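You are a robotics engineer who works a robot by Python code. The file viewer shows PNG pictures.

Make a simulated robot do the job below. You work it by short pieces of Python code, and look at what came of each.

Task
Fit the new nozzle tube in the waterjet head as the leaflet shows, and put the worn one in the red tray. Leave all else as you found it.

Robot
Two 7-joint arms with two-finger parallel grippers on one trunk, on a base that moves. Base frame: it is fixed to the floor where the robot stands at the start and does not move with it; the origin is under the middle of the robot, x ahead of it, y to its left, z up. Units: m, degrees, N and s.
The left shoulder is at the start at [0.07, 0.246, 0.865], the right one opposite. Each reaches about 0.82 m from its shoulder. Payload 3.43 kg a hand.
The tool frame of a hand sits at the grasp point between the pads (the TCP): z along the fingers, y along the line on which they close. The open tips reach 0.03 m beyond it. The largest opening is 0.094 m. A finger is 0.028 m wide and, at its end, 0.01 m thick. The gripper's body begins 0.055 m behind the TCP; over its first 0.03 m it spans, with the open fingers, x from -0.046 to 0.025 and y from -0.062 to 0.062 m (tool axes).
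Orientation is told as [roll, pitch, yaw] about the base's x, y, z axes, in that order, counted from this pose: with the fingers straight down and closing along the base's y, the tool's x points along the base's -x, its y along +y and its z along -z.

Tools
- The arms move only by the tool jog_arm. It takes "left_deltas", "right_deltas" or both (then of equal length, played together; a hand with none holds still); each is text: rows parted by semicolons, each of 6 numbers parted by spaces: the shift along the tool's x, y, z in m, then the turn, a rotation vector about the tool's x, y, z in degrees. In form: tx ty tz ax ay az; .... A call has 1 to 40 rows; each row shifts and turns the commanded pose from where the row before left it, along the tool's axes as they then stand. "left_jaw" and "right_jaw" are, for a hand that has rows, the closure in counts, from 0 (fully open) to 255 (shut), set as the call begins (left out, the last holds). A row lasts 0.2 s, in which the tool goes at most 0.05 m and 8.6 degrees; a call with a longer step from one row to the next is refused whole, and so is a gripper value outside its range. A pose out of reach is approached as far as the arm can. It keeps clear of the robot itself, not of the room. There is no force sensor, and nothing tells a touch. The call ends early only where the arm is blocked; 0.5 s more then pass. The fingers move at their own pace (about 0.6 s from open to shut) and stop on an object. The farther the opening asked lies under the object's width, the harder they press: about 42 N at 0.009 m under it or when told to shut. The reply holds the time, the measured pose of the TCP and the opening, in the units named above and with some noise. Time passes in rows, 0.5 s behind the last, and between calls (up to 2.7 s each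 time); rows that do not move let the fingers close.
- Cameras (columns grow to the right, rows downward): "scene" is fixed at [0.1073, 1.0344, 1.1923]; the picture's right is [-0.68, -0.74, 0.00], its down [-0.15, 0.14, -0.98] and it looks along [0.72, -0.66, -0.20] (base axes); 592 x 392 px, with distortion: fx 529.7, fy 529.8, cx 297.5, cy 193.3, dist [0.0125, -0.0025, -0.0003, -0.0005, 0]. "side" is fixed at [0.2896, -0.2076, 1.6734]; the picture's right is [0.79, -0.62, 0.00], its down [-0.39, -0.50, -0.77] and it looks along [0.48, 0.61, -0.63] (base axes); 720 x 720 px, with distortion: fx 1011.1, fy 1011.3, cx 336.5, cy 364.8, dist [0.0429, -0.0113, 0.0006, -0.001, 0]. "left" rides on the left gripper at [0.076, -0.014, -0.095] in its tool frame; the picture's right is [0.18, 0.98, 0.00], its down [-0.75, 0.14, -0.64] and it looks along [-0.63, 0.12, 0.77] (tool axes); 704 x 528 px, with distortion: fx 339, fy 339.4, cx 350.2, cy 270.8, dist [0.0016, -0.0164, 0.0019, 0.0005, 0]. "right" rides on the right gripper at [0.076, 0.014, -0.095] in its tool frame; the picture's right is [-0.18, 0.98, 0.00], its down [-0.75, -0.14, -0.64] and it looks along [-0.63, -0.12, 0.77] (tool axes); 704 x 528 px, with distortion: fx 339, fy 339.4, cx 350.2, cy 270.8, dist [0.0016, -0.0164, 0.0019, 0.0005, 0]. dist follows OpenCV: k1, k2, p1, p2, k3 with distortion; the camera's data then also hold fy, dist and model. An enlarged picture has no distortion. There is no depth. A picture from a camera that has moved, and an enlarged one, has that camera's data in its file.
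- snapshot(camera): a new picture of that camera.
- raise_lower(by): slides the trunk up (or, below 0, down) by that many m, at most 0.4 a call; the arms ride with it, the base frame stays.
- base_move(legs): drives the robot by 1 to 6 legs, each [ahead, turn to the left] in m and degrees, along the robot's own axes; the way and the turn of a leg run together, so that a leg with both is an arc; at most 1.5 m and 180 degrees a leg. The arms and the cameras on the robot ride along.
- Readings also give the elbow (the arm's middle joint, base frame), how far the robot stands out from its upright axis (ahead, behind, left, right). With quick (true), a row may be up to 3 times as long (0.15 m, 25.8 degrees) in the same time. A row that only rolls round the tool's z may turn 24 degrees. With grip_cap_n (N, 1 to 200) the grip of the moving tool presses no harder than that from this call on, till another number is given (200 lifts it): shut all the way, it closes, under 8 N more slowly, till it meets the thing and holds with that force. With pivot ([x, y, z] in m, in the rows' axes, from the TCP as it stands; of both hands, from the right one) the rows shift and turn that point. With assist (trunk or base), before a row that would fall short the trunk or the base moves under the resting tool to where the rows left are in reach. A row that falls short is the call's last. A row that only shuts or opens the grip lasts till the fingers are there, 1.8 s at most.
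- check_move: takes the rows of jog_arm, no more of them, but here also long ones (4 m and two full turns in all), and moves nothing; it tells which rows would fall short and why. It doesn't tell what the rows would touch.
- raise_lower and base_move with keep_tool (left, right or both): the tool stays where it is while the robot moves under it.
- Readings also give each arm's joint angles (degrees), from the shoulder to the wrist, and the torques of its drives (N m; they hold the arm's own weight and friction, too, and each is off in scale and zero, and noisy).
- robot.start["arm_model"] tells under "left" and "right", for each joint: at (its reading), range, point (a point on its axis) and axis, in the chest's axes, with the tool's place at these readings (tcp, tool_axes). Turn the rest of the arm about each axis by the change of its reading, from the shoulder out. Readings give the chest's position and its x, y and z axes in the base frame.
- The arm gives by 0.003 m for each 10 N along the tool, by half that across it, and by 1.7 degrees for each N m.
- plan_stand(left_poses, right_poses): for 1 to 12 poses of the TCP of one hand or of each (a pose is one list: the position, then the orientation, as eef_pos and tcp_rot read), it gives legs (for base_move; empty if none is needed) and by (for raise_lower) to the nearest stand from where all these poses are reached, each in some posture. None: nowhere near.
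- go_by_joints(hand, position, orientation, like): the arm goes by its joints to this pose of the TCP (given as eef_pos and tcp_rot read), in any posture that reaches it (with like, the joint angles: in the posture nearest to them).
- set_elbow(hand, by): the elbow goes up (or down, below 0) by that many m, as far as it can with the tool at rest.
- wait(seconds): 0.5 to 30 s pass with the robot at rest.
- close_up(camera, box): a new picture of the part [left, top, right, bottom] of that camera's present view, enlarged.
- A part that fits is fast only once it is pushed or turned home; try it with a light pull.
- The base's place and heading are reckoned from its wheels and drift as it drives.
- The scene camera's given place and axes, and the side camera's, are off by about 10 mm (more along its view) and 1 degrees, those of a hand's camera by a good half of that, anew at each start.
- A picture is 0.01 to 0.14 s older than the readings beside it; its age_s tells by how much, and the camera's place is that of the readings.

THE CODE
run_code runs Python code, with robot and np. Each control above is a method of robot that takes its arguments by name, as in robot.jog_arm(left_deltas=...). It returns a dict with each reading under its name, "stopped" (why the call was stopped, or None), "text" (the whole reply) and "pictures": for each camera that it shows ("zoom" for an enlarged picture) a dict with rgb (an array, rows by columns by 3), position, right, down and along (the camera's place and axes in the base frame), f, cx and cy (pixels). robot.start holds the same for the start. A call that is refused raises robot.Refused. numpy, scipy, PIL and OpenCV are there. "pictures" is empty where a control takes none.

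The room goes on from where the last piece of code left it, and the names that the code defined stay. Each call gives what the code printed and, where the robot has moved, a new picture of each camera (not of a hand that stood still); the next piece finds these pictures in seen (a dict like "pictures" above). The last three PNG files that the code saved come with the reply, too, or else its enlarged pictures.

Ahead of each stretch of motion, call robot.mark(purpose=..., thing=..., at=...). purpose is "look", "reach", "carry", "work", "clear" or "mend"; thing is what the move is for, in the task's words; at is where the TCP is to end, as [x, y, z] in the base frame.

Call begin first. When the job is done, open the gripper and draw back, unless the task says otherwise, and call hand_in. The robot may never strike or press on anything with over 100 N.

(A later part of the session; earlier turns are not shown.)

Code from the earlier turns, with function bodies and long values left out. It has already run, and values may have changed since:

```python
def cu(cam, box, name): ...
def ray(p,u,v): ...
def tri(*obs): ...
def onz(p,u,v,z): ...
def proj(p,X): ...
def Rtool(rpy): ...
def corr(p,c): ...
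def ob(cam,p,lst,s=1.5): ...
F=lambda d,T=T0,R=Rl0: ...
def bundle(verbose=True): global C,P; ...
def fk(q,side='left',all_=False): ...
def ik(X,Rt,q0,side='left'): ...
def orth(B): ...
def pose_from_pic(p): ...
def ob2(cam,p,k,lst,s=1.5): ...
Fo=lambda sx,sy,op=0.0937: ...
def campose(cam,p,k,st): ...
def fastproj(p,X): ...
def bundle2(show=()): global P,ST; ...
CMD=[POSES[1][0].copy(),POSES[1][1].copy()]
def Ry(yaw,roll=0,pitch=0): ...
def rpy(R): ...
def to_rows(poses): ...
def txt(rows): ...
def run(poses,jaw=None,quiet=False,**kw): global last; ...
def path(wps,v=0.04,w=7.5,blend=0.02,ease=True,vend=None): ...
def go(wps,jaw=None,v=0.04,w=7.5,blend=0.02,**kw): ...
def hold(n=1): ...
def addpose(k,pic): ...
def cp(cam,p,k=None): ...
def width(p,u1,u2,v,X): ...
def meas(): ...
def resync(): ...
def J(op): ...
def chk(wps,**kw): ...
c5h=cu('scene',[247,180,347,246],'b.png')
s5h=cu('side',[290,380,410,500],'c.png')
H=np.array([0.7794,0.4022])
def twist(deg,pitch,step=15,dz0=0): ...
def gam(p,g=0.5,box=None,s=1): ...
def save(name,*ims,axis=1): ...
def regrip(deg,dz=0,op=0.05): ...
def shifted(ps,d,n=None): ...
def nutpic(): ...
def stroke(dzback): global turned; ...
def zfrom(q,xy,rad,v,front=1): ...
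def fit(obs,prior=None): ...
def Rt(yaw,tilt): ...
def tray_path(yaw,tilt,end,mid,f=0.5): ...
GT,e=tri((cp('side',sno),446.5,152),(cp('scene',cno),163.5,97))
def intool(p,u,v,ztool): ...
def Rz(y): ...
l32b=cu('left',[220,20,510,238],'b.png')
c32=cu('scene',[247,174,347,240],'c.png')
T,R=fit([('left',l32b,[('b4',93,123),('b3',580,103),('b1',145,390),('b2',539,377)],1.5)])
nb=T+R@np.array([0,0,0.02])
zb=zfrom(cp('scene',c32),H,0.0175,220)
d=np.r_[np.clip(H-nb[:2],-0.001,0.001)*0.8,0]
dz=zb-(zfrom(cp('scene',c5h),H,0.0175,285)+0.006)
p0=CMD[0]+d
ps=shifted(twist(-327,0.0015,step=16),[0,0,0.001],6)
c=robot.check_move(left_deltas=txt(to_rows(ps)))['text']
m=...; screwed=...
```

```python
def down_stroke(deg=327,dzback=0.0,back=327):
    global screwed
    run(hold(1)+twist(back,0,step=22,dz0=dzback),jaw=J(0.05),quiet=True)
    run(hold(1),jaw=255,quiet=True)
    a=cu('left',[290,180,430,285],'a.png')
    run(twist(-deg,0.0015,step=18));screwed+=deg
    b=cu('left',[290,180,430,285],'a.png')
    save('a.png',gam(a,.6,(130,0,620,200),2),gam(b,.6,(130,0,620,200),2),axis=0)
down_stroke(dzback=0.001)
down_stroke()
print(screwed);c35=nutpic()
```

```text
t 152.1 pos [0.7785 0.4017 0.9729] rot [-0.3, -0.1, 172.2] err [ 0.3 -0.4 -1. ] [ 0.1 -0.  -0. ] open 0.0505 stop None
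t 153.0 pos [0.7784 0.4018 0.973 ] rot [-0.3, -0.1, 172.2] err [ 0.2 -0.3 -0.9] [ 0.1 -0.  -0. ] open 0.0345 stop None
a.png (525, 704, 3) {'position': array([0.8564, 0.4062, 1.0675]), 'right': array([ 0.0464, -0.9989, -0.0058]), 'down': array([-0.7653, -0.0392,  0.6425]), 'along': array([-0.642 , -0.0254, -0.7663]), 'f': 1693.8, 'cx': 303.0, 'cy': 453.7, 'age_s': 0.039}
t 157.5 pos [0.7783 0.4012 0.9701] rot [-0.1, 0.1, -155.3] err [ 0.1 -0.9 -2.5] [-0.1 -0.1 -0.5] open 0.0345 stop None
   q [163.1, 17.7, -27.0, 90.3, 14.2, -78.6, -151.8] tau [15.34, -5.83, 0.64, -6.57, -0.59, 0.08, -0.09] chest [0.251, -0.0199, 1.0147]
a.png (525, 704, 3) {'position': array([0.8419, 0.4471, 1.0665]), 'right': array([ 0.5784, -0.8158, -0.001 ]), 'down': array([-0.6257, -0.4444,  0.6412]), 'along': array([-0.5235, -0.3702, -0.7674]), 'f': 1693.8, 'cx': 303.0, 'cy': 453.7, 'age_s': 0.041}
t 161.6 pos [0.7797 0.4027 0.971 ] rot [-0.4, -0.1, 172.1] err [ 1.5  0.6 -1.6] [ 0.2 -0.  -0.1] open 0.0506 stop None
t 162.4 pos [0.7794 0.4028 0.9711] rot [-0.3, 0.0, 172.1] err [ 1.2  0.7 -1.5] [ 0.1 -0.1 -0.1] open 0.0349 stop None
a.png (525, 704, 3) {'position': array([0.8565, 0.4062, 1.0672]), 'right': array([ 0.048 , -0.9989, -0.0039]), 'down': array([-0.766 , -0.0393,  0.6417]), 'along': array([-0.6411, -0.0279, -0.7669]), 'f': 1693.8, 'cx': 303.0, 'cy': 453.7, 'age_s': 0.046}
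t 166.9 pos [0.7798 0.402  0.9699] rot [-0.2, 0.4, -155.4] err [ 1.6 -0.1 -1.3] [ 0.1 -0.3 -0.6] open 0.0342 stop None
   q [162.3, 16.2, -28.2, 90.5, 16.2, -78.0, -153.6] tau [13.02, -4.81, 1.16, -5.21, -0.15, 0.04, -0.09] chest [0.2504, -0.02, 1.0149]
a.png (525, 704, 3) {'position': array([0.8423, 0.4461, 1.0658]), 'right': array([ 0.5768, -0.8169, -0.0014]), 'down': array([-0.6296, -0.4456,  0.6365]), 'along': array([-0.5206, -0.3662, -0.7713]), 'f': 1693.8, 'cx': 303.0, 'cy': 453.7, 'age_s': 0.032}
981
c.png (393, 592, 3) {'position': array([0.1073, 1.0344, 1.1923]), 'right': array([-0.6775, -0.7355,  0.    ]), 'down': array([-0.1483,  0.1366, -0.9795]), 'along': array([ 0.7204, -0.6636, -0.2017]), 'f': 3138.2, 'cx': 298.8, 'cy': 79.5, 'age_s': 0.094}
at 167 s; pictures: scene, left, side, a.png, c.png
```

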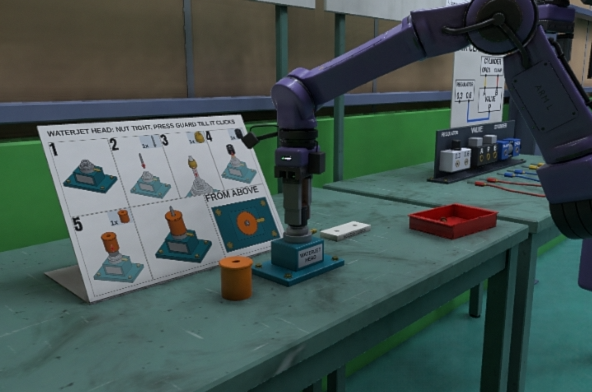

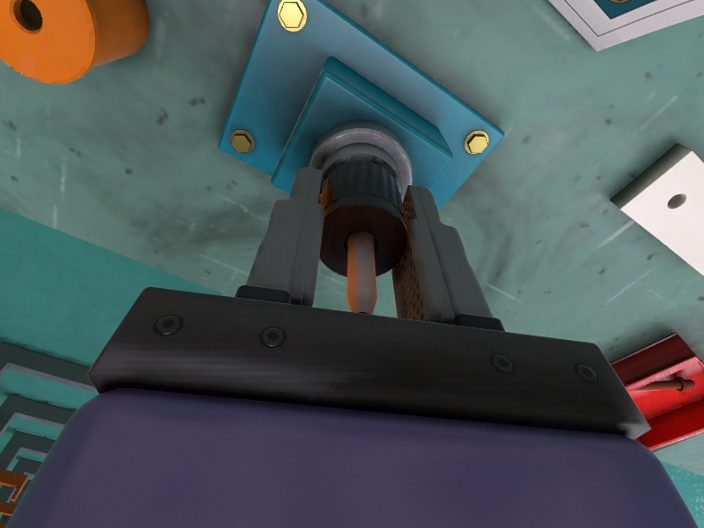

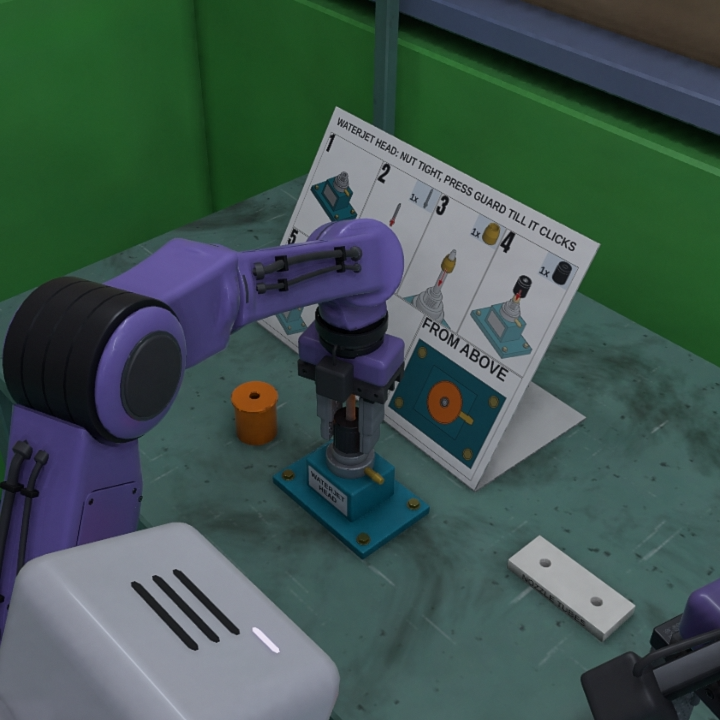

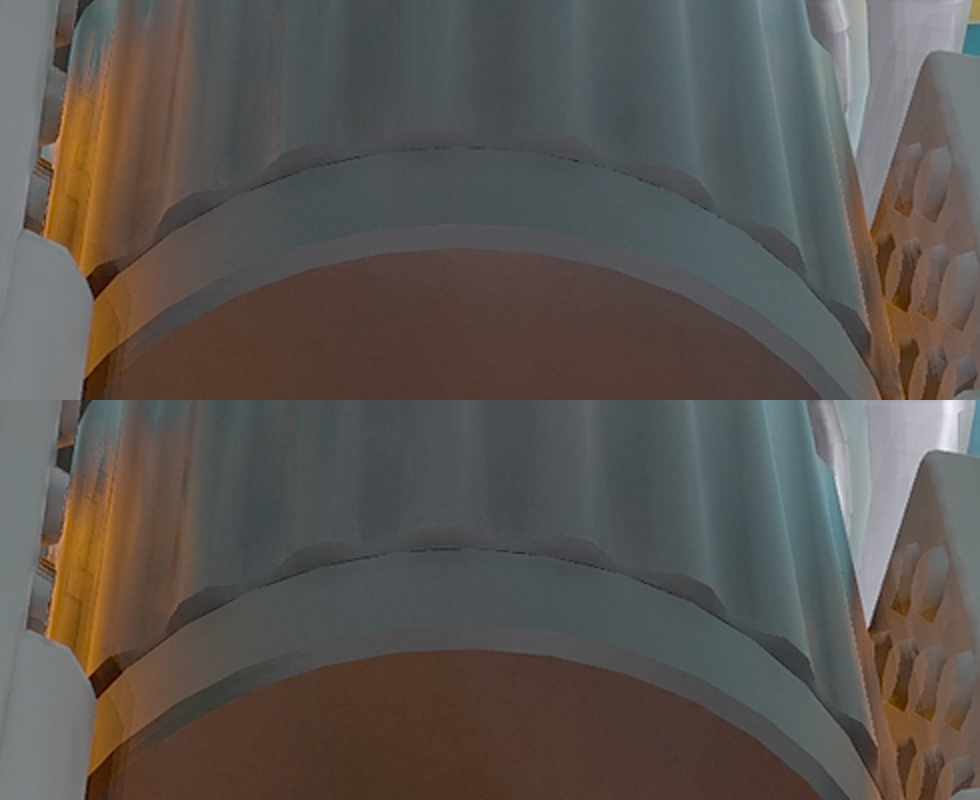

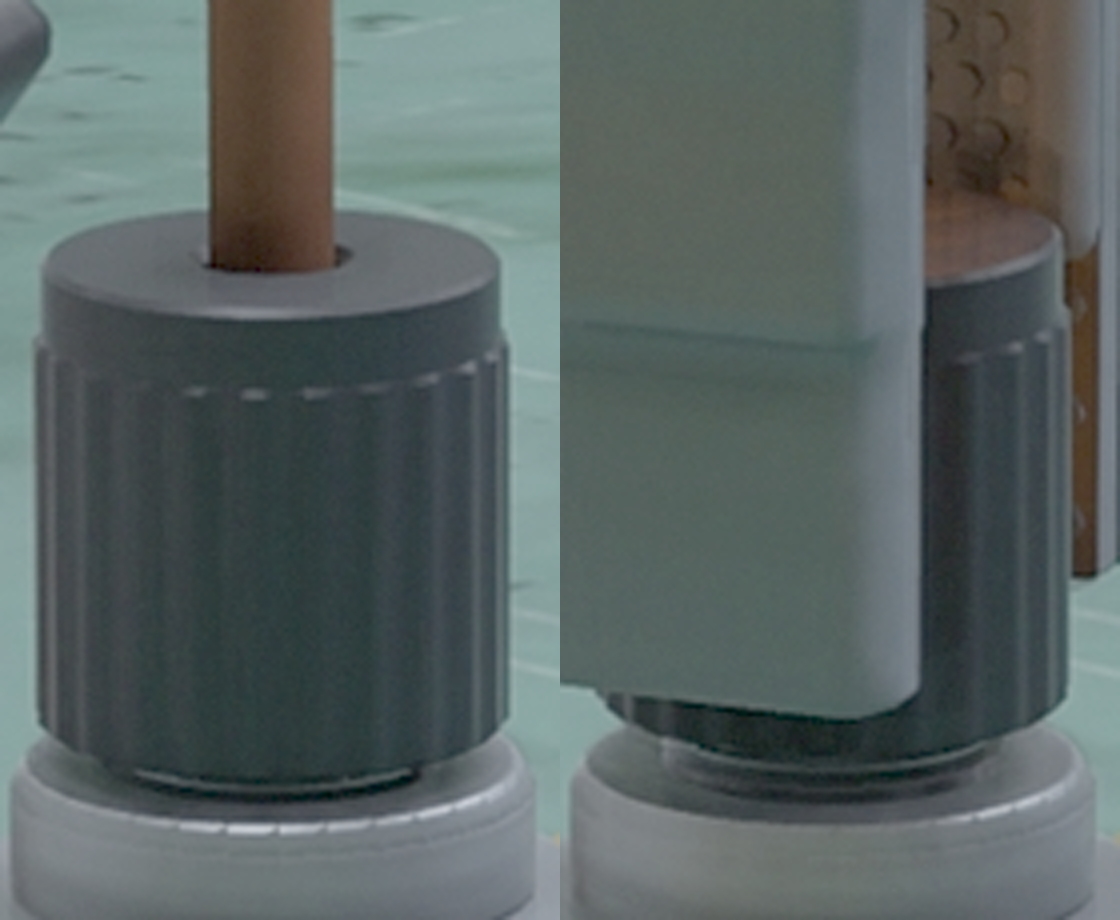

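```python
down_stroke()
print(screwed);c36=nutpic();s36=cu('side',[290,380,410,500],'b.png')
save('b.png',gam(s5h,.5,(240,150,440,480),2.5),gam(s36,.5,(240,150,440,480),2.5))
```

```text
t 171.0 pos [0.7788 0.4028 0.9707] rot [-0.4, -0.3, 171.9] err [ 0.6  0.7 -0.5] [ 0.2  0.2 -0.3] open 0.0503 stop None
t 172.0 pos [0.7787 0.4024 0.9709] rot [-0.4, -0.3, 171.8] err [ 0.5  0.3 -0.3] [ 0.2  0.2 -0.4] open 0.0347 stop None
a.png (525, 704, 3) {'position': array([0.8564, 0.4051, 1.0655]), 'right': array([ 0.0424, -0.9991, -0.0052]), 'down': array([-0.7631, -0.0357,  0.6452]), 'along': array([-0.6448, -0.0234, -0.7639]), 'f': 1693.8, 'cx': 303.0, 'cy': 453.7, 'age_s': 0.021}
t 176.5 pos [0.7769 0.402  0.9689] rot [-0.3, 0.3, -154.9] err [-1.3 -0.1 -0.9] [ 0.2 -0.2 -0.1] open 0.0346 stop None
   q [161.7, 15.3, -28.9, 90.8, 17.4, -77.5, -154.3] tau [13.9, -5.45, 1.16, -6.2, -0.28, 0.08, -0.08] chest [0.2502, -0.0198, 1.0159]
a.png (525, 704, 3) {'position': array([0.8419, 0.4463, 1.0633]), 'right': array([ 0.5817, -0.8134, -0.0025]), 'down': array([-0.6262, -0.4497,  0.6368]), 'along': array([-0.5192, -0.3688, -0.771 ]), 'f': 1693.8, 'cx': 303.0, 'cy': 453.7, 'age_s': 0.023}
1308
c.png (393, 592, 3) {'position': array([0.1073, 1.0344, 1.1923]), 'right': array([-0.6775, -0.7355,  0.    ]), 'down': array([-0.1483,  0.1366, -0.9795]), 'along': array([ 0.7204, -0.6636, -0.2017]), 'f': 3138.2, 'cx': 298.8, 'cy': 79.5, 'age_s': 0.085}
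b.png (720, 720, 3) {'position': array([ 0.2896, -0.2076,  1.6734]), 'right': array([ 0.7882, -0.6155,  0.    ]), 'down': array([-0.3906, -0.5001, -0.7729]), 'along': array([ 0.4757,  0.6091, -0.6346]), 'f': 6069.4, 'cx': 278.9, 'cy': -91.1, 'age_s': 0.057}
at 176 s; pictures: scene, side, a.png, c.png, b.png
```

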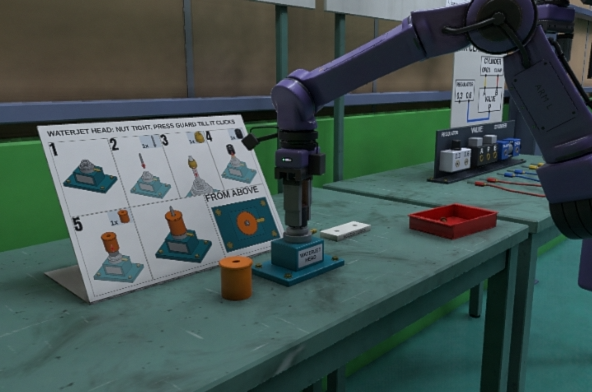

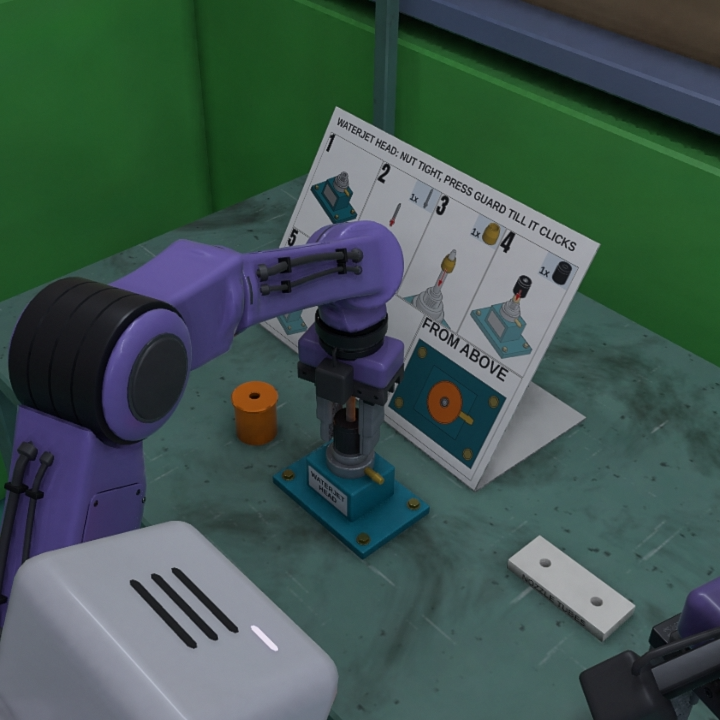

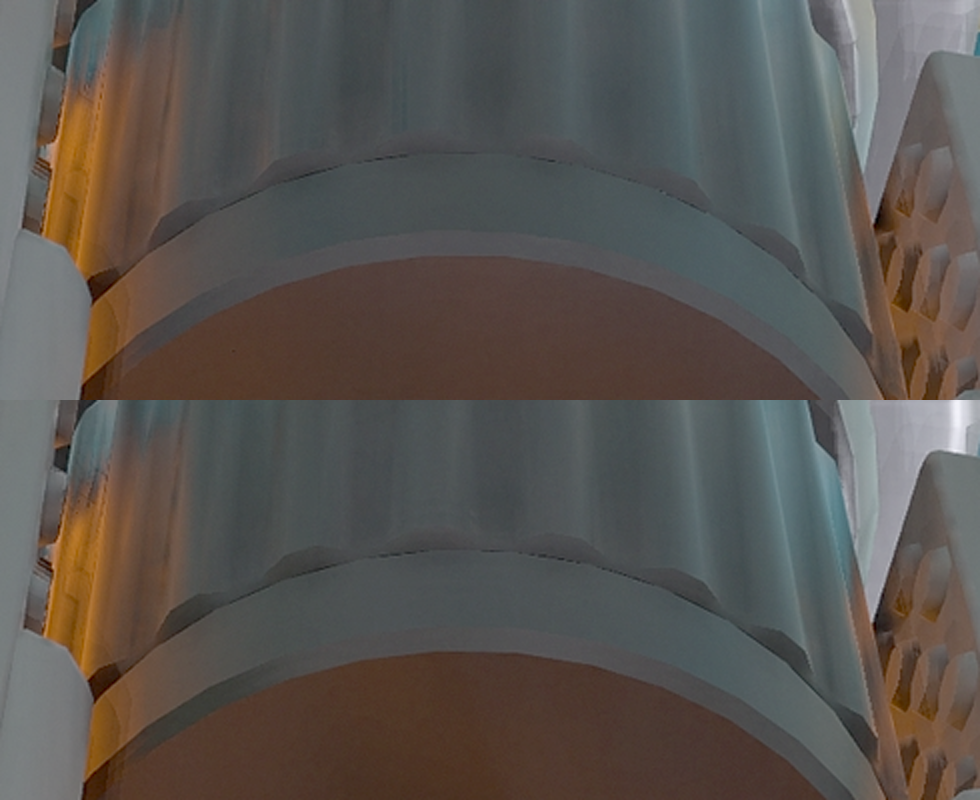

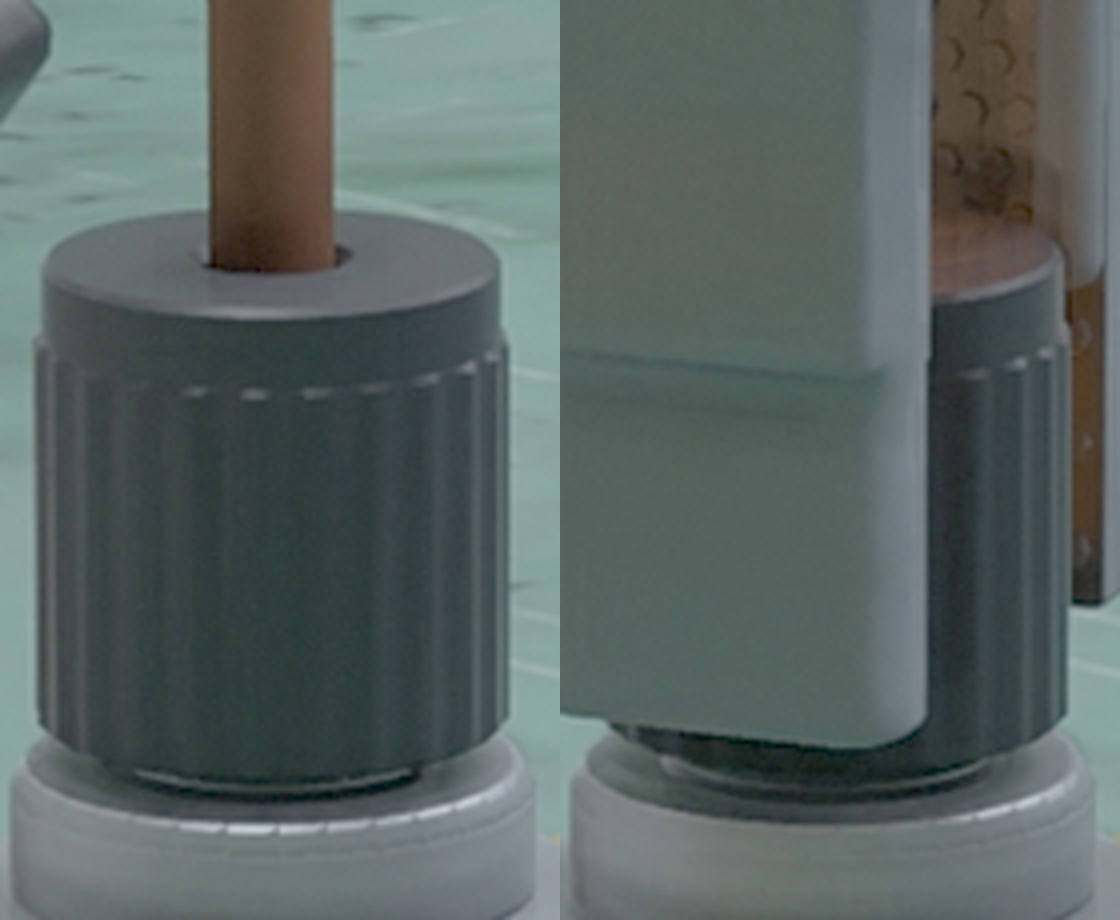

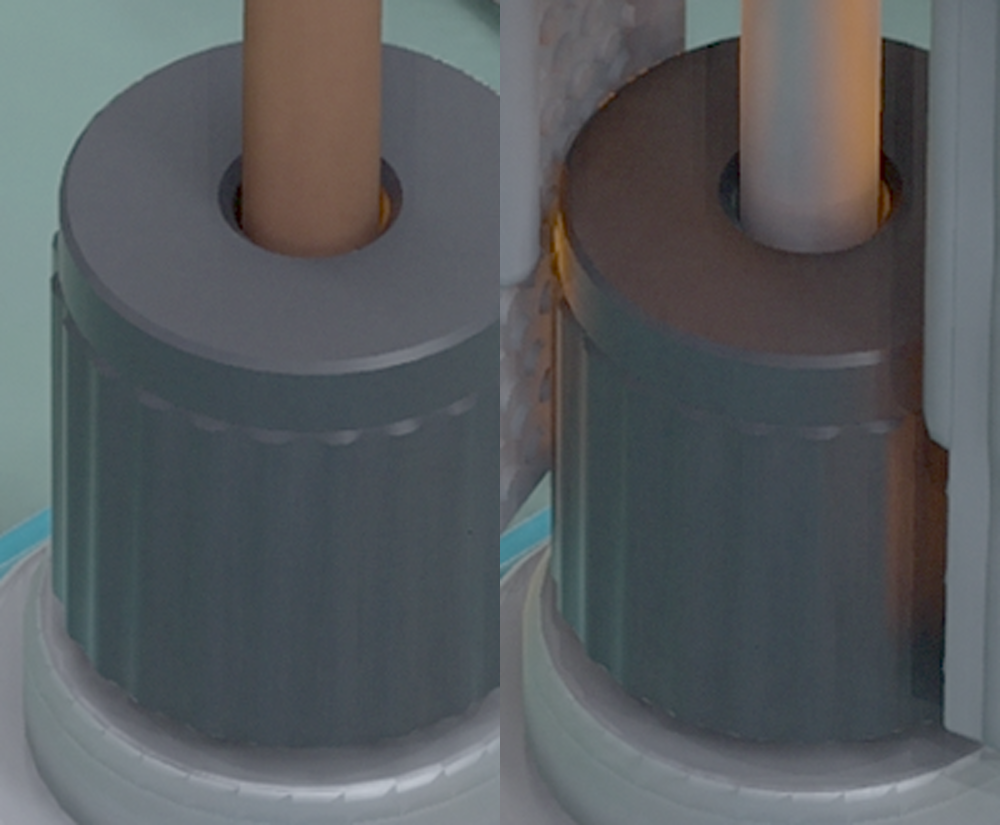

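```python
run(hold(1)+twist(300,0,step=22),jaw=J(0.05),quiet=True)
run(hold(1),jaw=255)
la=cu('left',[290,180,430,285],'a.png')
r=run(twist(-118,0.0015,step=15));screwed+=118
for i in range(4):
    if abs(r['left_joint torques'][6])>0.5: break
    r=run(twist(-9,0.0015,step=5));screwed+=9
    print(screwed)
lb=cu('left',[290,180,430,285],'a.png')
save('a.png',gam(la,.6,(130,0,620,200),2),gam(lb,.6,(130,0,620,200),2),axis=0)
c37=nutpic();s37=cu('side',[290,380,410,500],'b.png')
save('b.png',gam(s5h,.5,(240,150,440,480),2.5),gam(s37,.5,(240,150,440,480),2.5))
```

```text
t 180.4 pos [0.7783 0.4012 0.9683] rot [-0.4, -0.4, 145.1] err [ 0.1 -0.9 -1.5] [ 0.3  0.  -0.1] open 0.0497 stop None
t 181.0 pos [0.7786 0.4015 0.9683] rot [-0.4, -0.4, 145.0] err [ 0.4 -0.6 -1.5] [ 0.3  0.  -0.2] open 0.0344 stop None
   q [133.8, -12.1, -63.6, 90.4, 74.1, -93.6, 118.8] tau [17.05, -2.5, -4.07, -3.47, -0.09, -0.45, 0.0] chest [0.2508, -0.0196, 1.0155]
a.png (525, 704, 3) {'position': array([0.85  , 0.3686, 1.0631]), 'right': array([-0.4143, -0.9101, -0.0067]), 'down': array([-0.6966,  0.3124,  0.6459]), 'along': array([-0.5858,  0.2723, -0.7634]), 'f': 1693.8, 'cx': 303.0, 'cy': 453.7, 'age_s': 0.026}
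t 183.3 pos [0.7799 0.4012 0.9678] rot [-0.1, -0.5, 27.2] err [ 1.7 -0.9 -1.6] [-0.1 -0.6 -0. ] open 0.0343 stop None
   q [141.5, -7.6, -54.6, 90.9, 61.7, -86.4, 3.7] tau [14.5, -3.49, -1.98, -3.18, -0.45, -1.11, -0.42] chest [0.2508, -0.0194, 1.0165]
t 184.2 pos [0.7799 0.4012 0.9678] rot [0.1, -0.5, 18.5] err [ 1.7 -0.9 -1.5] [ 0.  -0.5  0.3] open 0.0343 stop None
   q [142.5, -6.7, -53.5, 90.9, 59.9, -85.7, -4.4] tau [15.89, -2.79, -2.77, -4.14, -0.87, -0.64, -0.53] chest [0.2508, -0.0198, 1.0164]
1435
a.png (525, 704, 3) {'position': array([0.7108, 0.3642, 1.0622]), 'right': array([-0.4868,  0.8735, -0.0035]), 'down': array([0.664 , 0.3726, 0.6483]), 'along': array([ 0.5676,  0.3133, -0.7614]), 'f': 1693.8, 'cx': 303.0, 'cy': 453.7, 'age_s': 0.023}
c.png (393, 592, 3) {'position': array([0.1073, 1.0344, 1.1923]), 'right': array([-0.6775, -0.7355,  0.    ]), 'down': array([-0.1483,  0.1366, -0.9795]), 'along': array([ 0.7204, -0.6636, -0.2017]), 'f': 3138.2, 'cx': 298.8, 'cy': 79.5, 'age_s': 0.085}
b.png (720, 720, 3) {'position': array([ 0.2896, -0.2076,  1.6734]), 'right': array([ 0.7882, -0.6155,  0.    ]), 'down': array([-0.3906, -0.5001, -0.7729]), 'along': array([ 0.4757,  0.6091, -0.6346]), 'f': 6069.4, 'cx': 278.9, 'cy': -91.1, 'age_s': 0.057}
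at 184 s; pictures: scene, left, side, a.png, c.png, b.png
```

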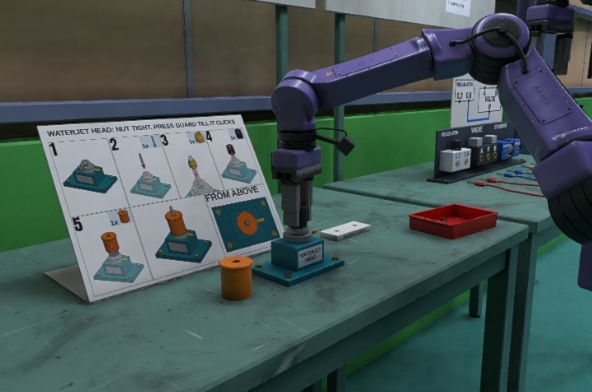

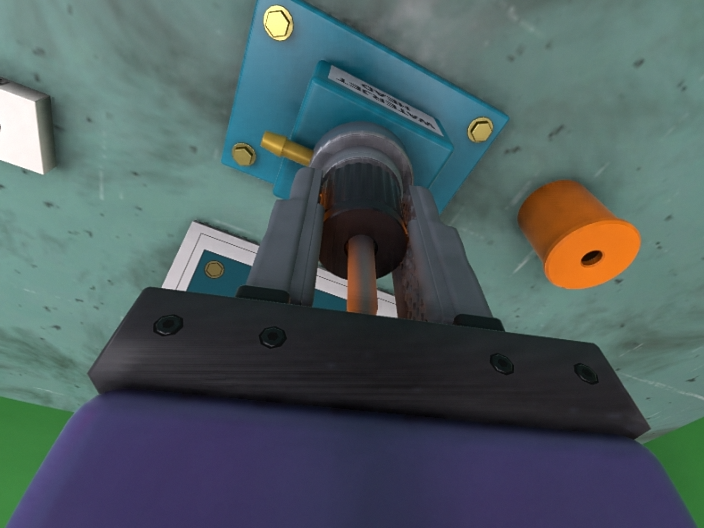

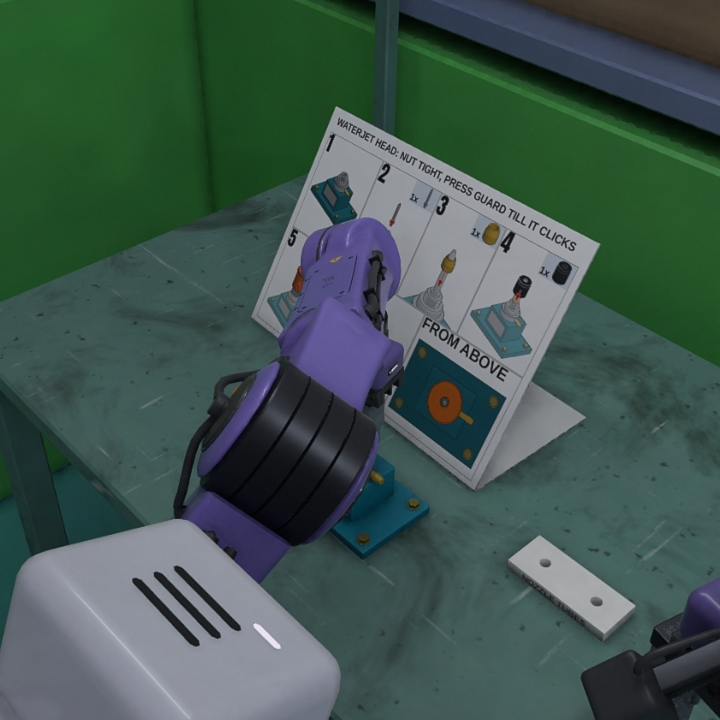

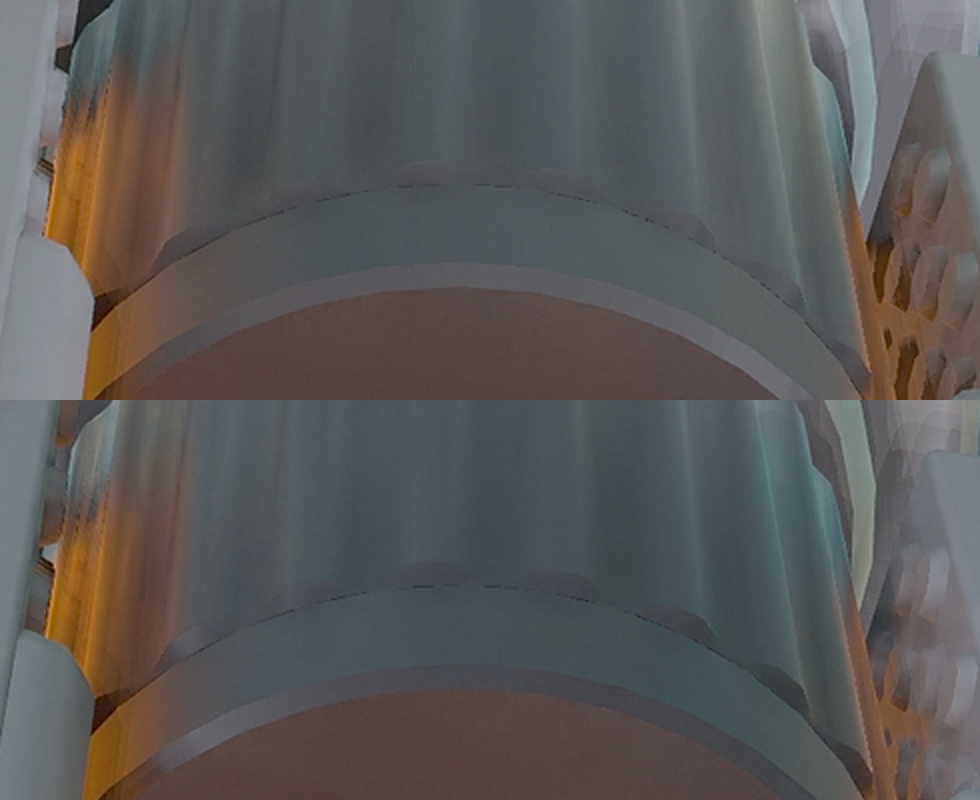

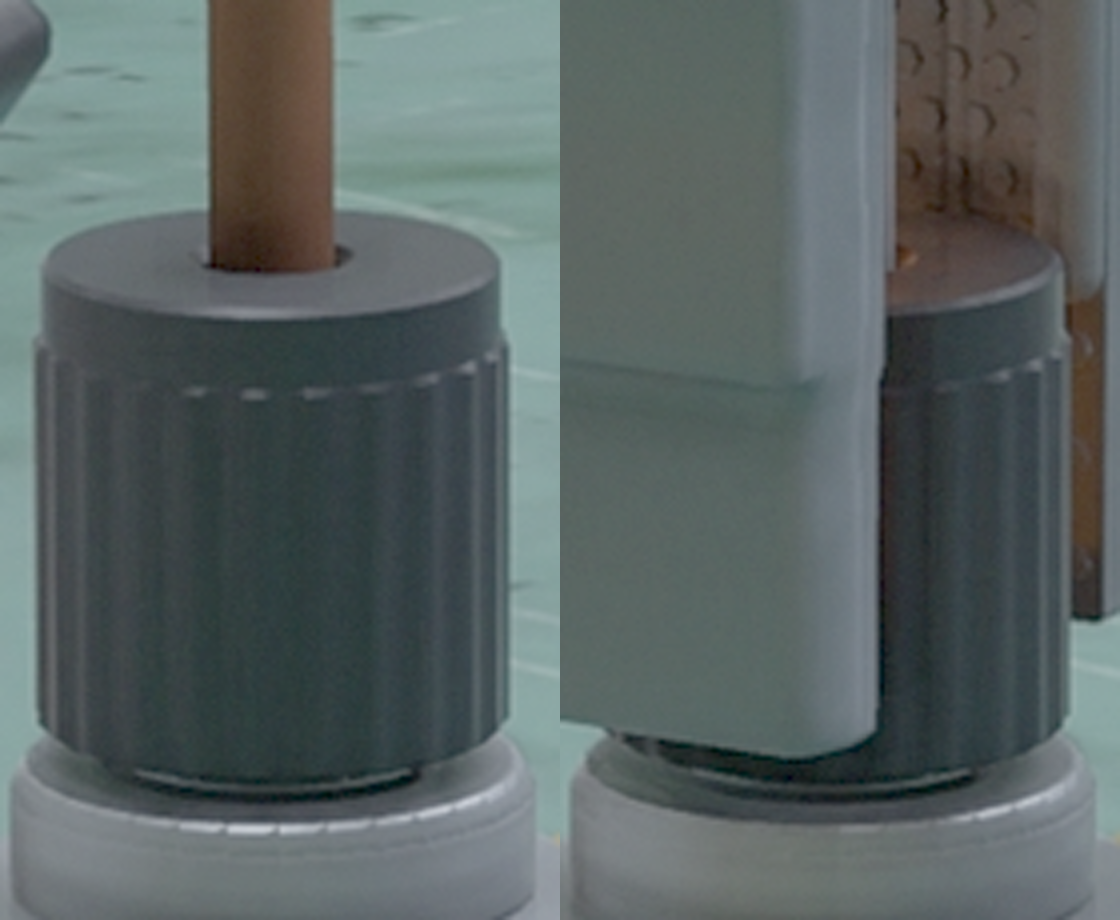

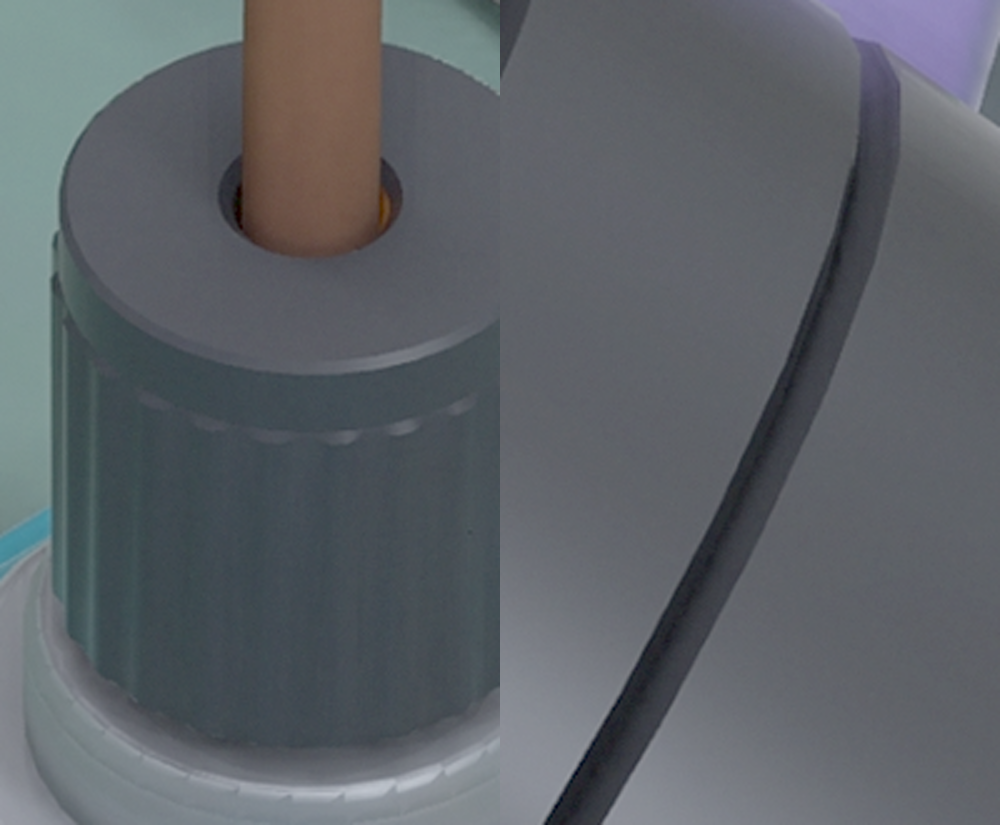

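```python
r=run(twist(-10,0.0015,step=5));screwed+=10
lb=cu('left',[290,180,430,285],'a.png')
save('a.png',gam(la,.6,(130,0,620,200),2),gam(lb,.6,(130,0,620,200),2),axis=0)
```

```text
t 185.2 pos [0.7772 0.4006 0.967 ] rot [0.2, -0.2, 9.2] err [-1.  -1.5 -2.3] [ 0.  -0.2  1. ] open 0.035 stop None
   q [143.7, -6.0, -52.2, 91.1, 57.8, -84.9, -13.0] tau [15.05, -3.05, -2.67, -5.26, -0.6, -0.42, -0.83] chest [0.2505, -0.02, 1.0164]
a.png (525, 704, 3) {'position': array([0.7052, 0.3748, 1.0617]), 'right': array([-0.3396,  0.9405,  0.0031]), 'down': array([0.719 , 0.2575, 0.6454]), 'along': array([ 0.6063,  0.2214, -0.7638]), 'f': 1693.8, 'cx': 303.0, 'cy': 453.7, 'age_s': 0.044}
at 185 s; pictures: scene, left, side, a.png
```

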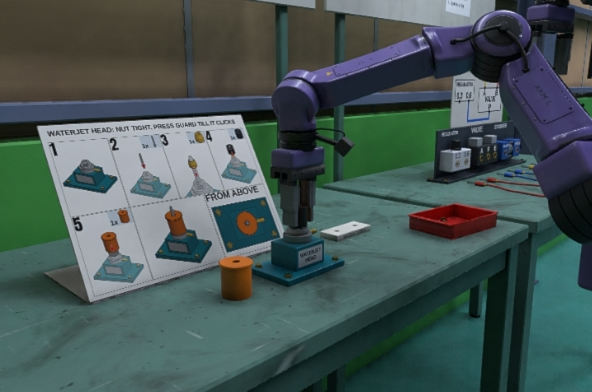

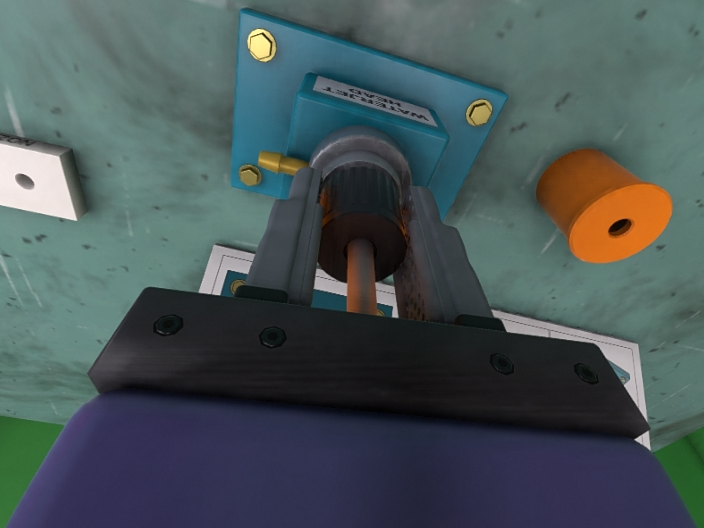

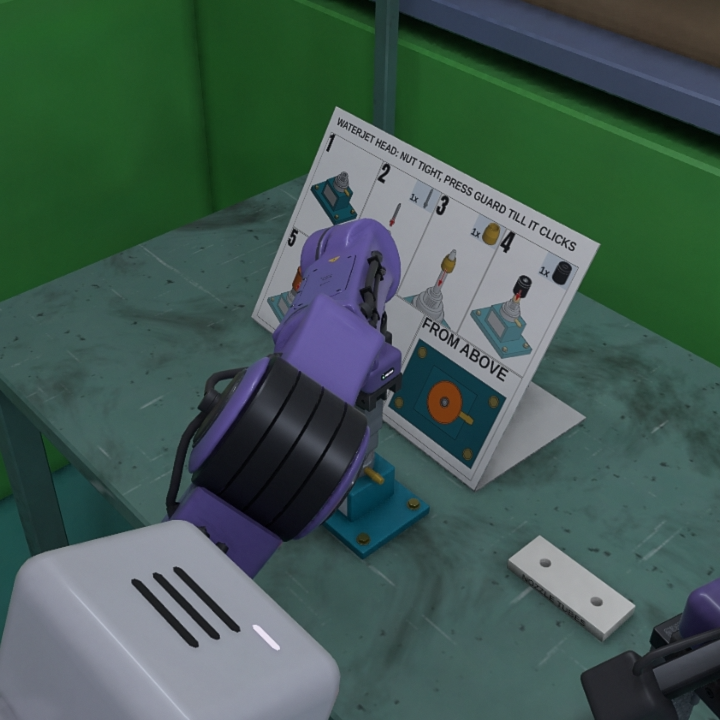

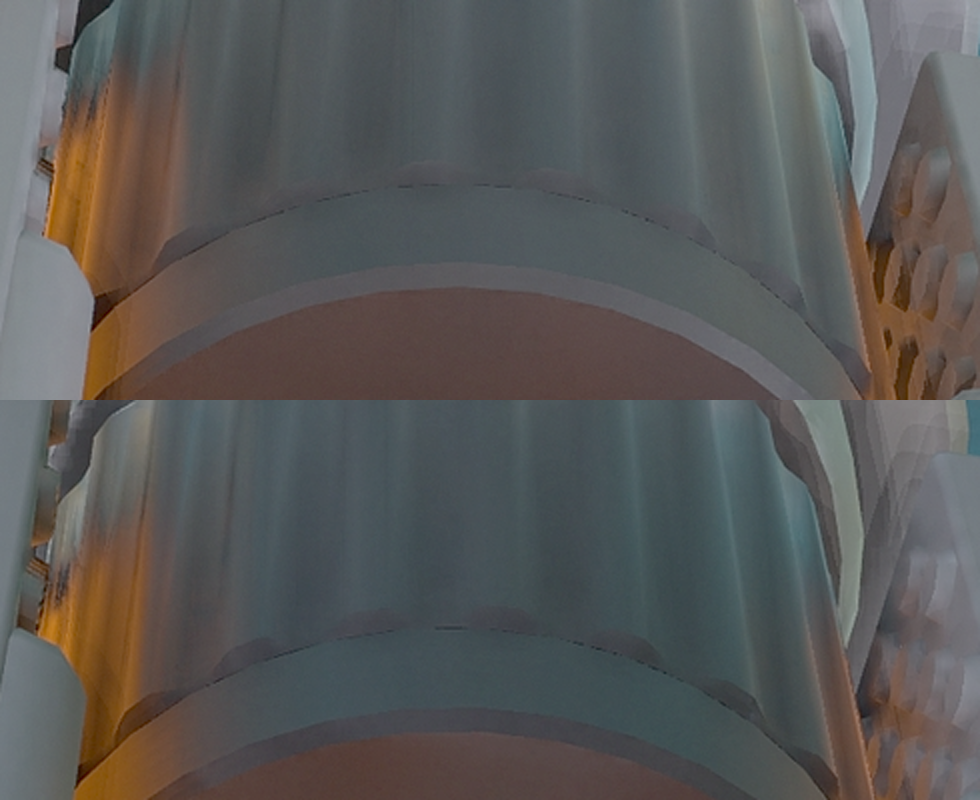

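```python
robot.mark(purpose='clear',thing='nut',at=[H[0],H[1],1.056])
r=run(hold(1),jaw=J(0.074))
robot.mark(purpose='reach',thing='guard',at=[GT[0],GT[1],0.9045])
Rg=Rz(-10)
ps=path([([CMD[0][0],CMD[0][1],1.06],None),([GT[0]+.003,GT[1]-0.03,1.04],Rg),([GT[0],GT[1],0.98],None),([GT[0],GT[1],0.95],None)],v=0.03,blend=0.012)
print(np.array([p for p,_ in ps]))
c=robot.check_move(left_deltas=txt(to_rows(ps)))['text'];print(c)
if 'every' in c:
    r=run(ps);m=meas();print(m[0],rpy(m[1]))
    d=np.r_[GT[:2]-m[0][:2],0.905-m[0][2]]
    if r['stopped'] is None and np.abs(d[:2]).max()<0.006:
        r=go([(CMD[0]+d,None)],v=0.015);m=meas();print(m[0],rpy(m[1]))
    lg2=cu('left',[230,130,500,332],'a.png')
    c38=nutpic();s38=cu('side',[290,380,410,500],'b.png')
    save('b.png',gam(s5h,.5,(240,30,480,480),2.2),gam(s38,.5,(240,30,480,480),2.2))
```

```text
t 185.8 pos [0.7776 0.4004 0.9667] rot [0.5, 0.1, 8.0] err [-0.6 -1.7 -2.6] [ 0.3  0.1 -0.2] open 0.0742 stop None
   q [143.6, -6.0, -52.0, 90.8, 57.4, -85.0, -13.8] tau [16.72, -2.58, -3.13, -5.17, 0.16, 0.18, -0.05] chest [0.2505, -0.0199, 1.0164]
[[0.7782 0.4021 0.979 ]
 [0.7782 0.4021 0.9999]
 [0.7782 0.4021 1.0278]
 [0.778  0.4033 1.0543]
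 [0.7749 0.4252 1.0562]
 [0.7711 0.4524 1.0517]
 [0.7673 0.4797 1.0472]
 [0.7634 0.5069 1.0428]
 [0.7606 0.5284 1.0304]
 [0.7593 0.5409 1.0055]
 [0.7582 0.5522 0.9803]
 [0.7581 0.5537 0.9598]
 [0.7581 0.5537 0.95  ]]
every row is in reach
t 189.1 pos [0.7593 0.5548 0.948 ] rot [0.1, -0.2, -10.0] err [ 1.2  1.1 -2. ] [ 0.3 -0.2 -0.2] open 0.0742 stop None
   q [140.6, 18.3, -57.1, 71.8, 50.2, -86.6, -39.0] tau [15.13, -6.95, -2.35, -5.57, 0.05, 0.12, 0.02] chest [0.2506, -0.0209, 1.014]
[0.7593 0.555  0.9482] [ 0.0923 -0.1979 -9.8732]
t 190.4 pos [0.7575 0.5527 0.9053] rot [0.1, -0.1, -10.0] err [ 0.6  0.4 -1.5] [ 0.3 -0.1 -0.2] open 0.0742 stop None
   q [138.0, 19.0, -55.3, 75.6, 49.1, -79.3, -43.0] tau [14.47, -6.29, -2.14, -5.37, -0.03, 0.2, -0.05] chest [0.2506, -0.0209, 1.014]
[0.757  0.553  0.9048] [ 0.1008 -0.0957 -9.9266]
a.png (525, 704, 3) {'position': array([0.6791, 0.5524, 0.9991]), 'right': array([-0.0118,  0.9999,  0.0005]), 'down': array([0.7652, 0.0088, 0.6437]), 'along': array([ 0.6437,  0.008 , -0.7652]), 'f': 879.4, 'cx': 313.5, 'cy': 366.3, 'age_s': 0.033}
c.png (393, 592, 3) {'position': array([0.1073, 1.0344, 1.1923]), 'right': array([-0.6775, -0.7355,  0.    ]), 'down': array([-0.1483,  0.1366, -0.9795]), 'along': array([ 0.7204, -0.6636, -0.2017]), 'f': 3138.2, 'cx': 298.8, 'cy': 79.5, 'age_s': 0.096}
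b.png (720, 720, 3) {'position': array([ 0.2896, -0.2076,  1.6734]), 'right': array([ 0.7882, -0.6155,  0.    ]), 'down': array([-0.3906, -0.5001, -0.7729]), 'along': array([ 0.4757,  0.6091, -0.6346]), 'f': 6069.4, 'cx': 278.9, 'cy': -91.1, 'age_s': 0.067}
at 190 s; pictures: scene, left, side, a.png, c.png, b.png
```

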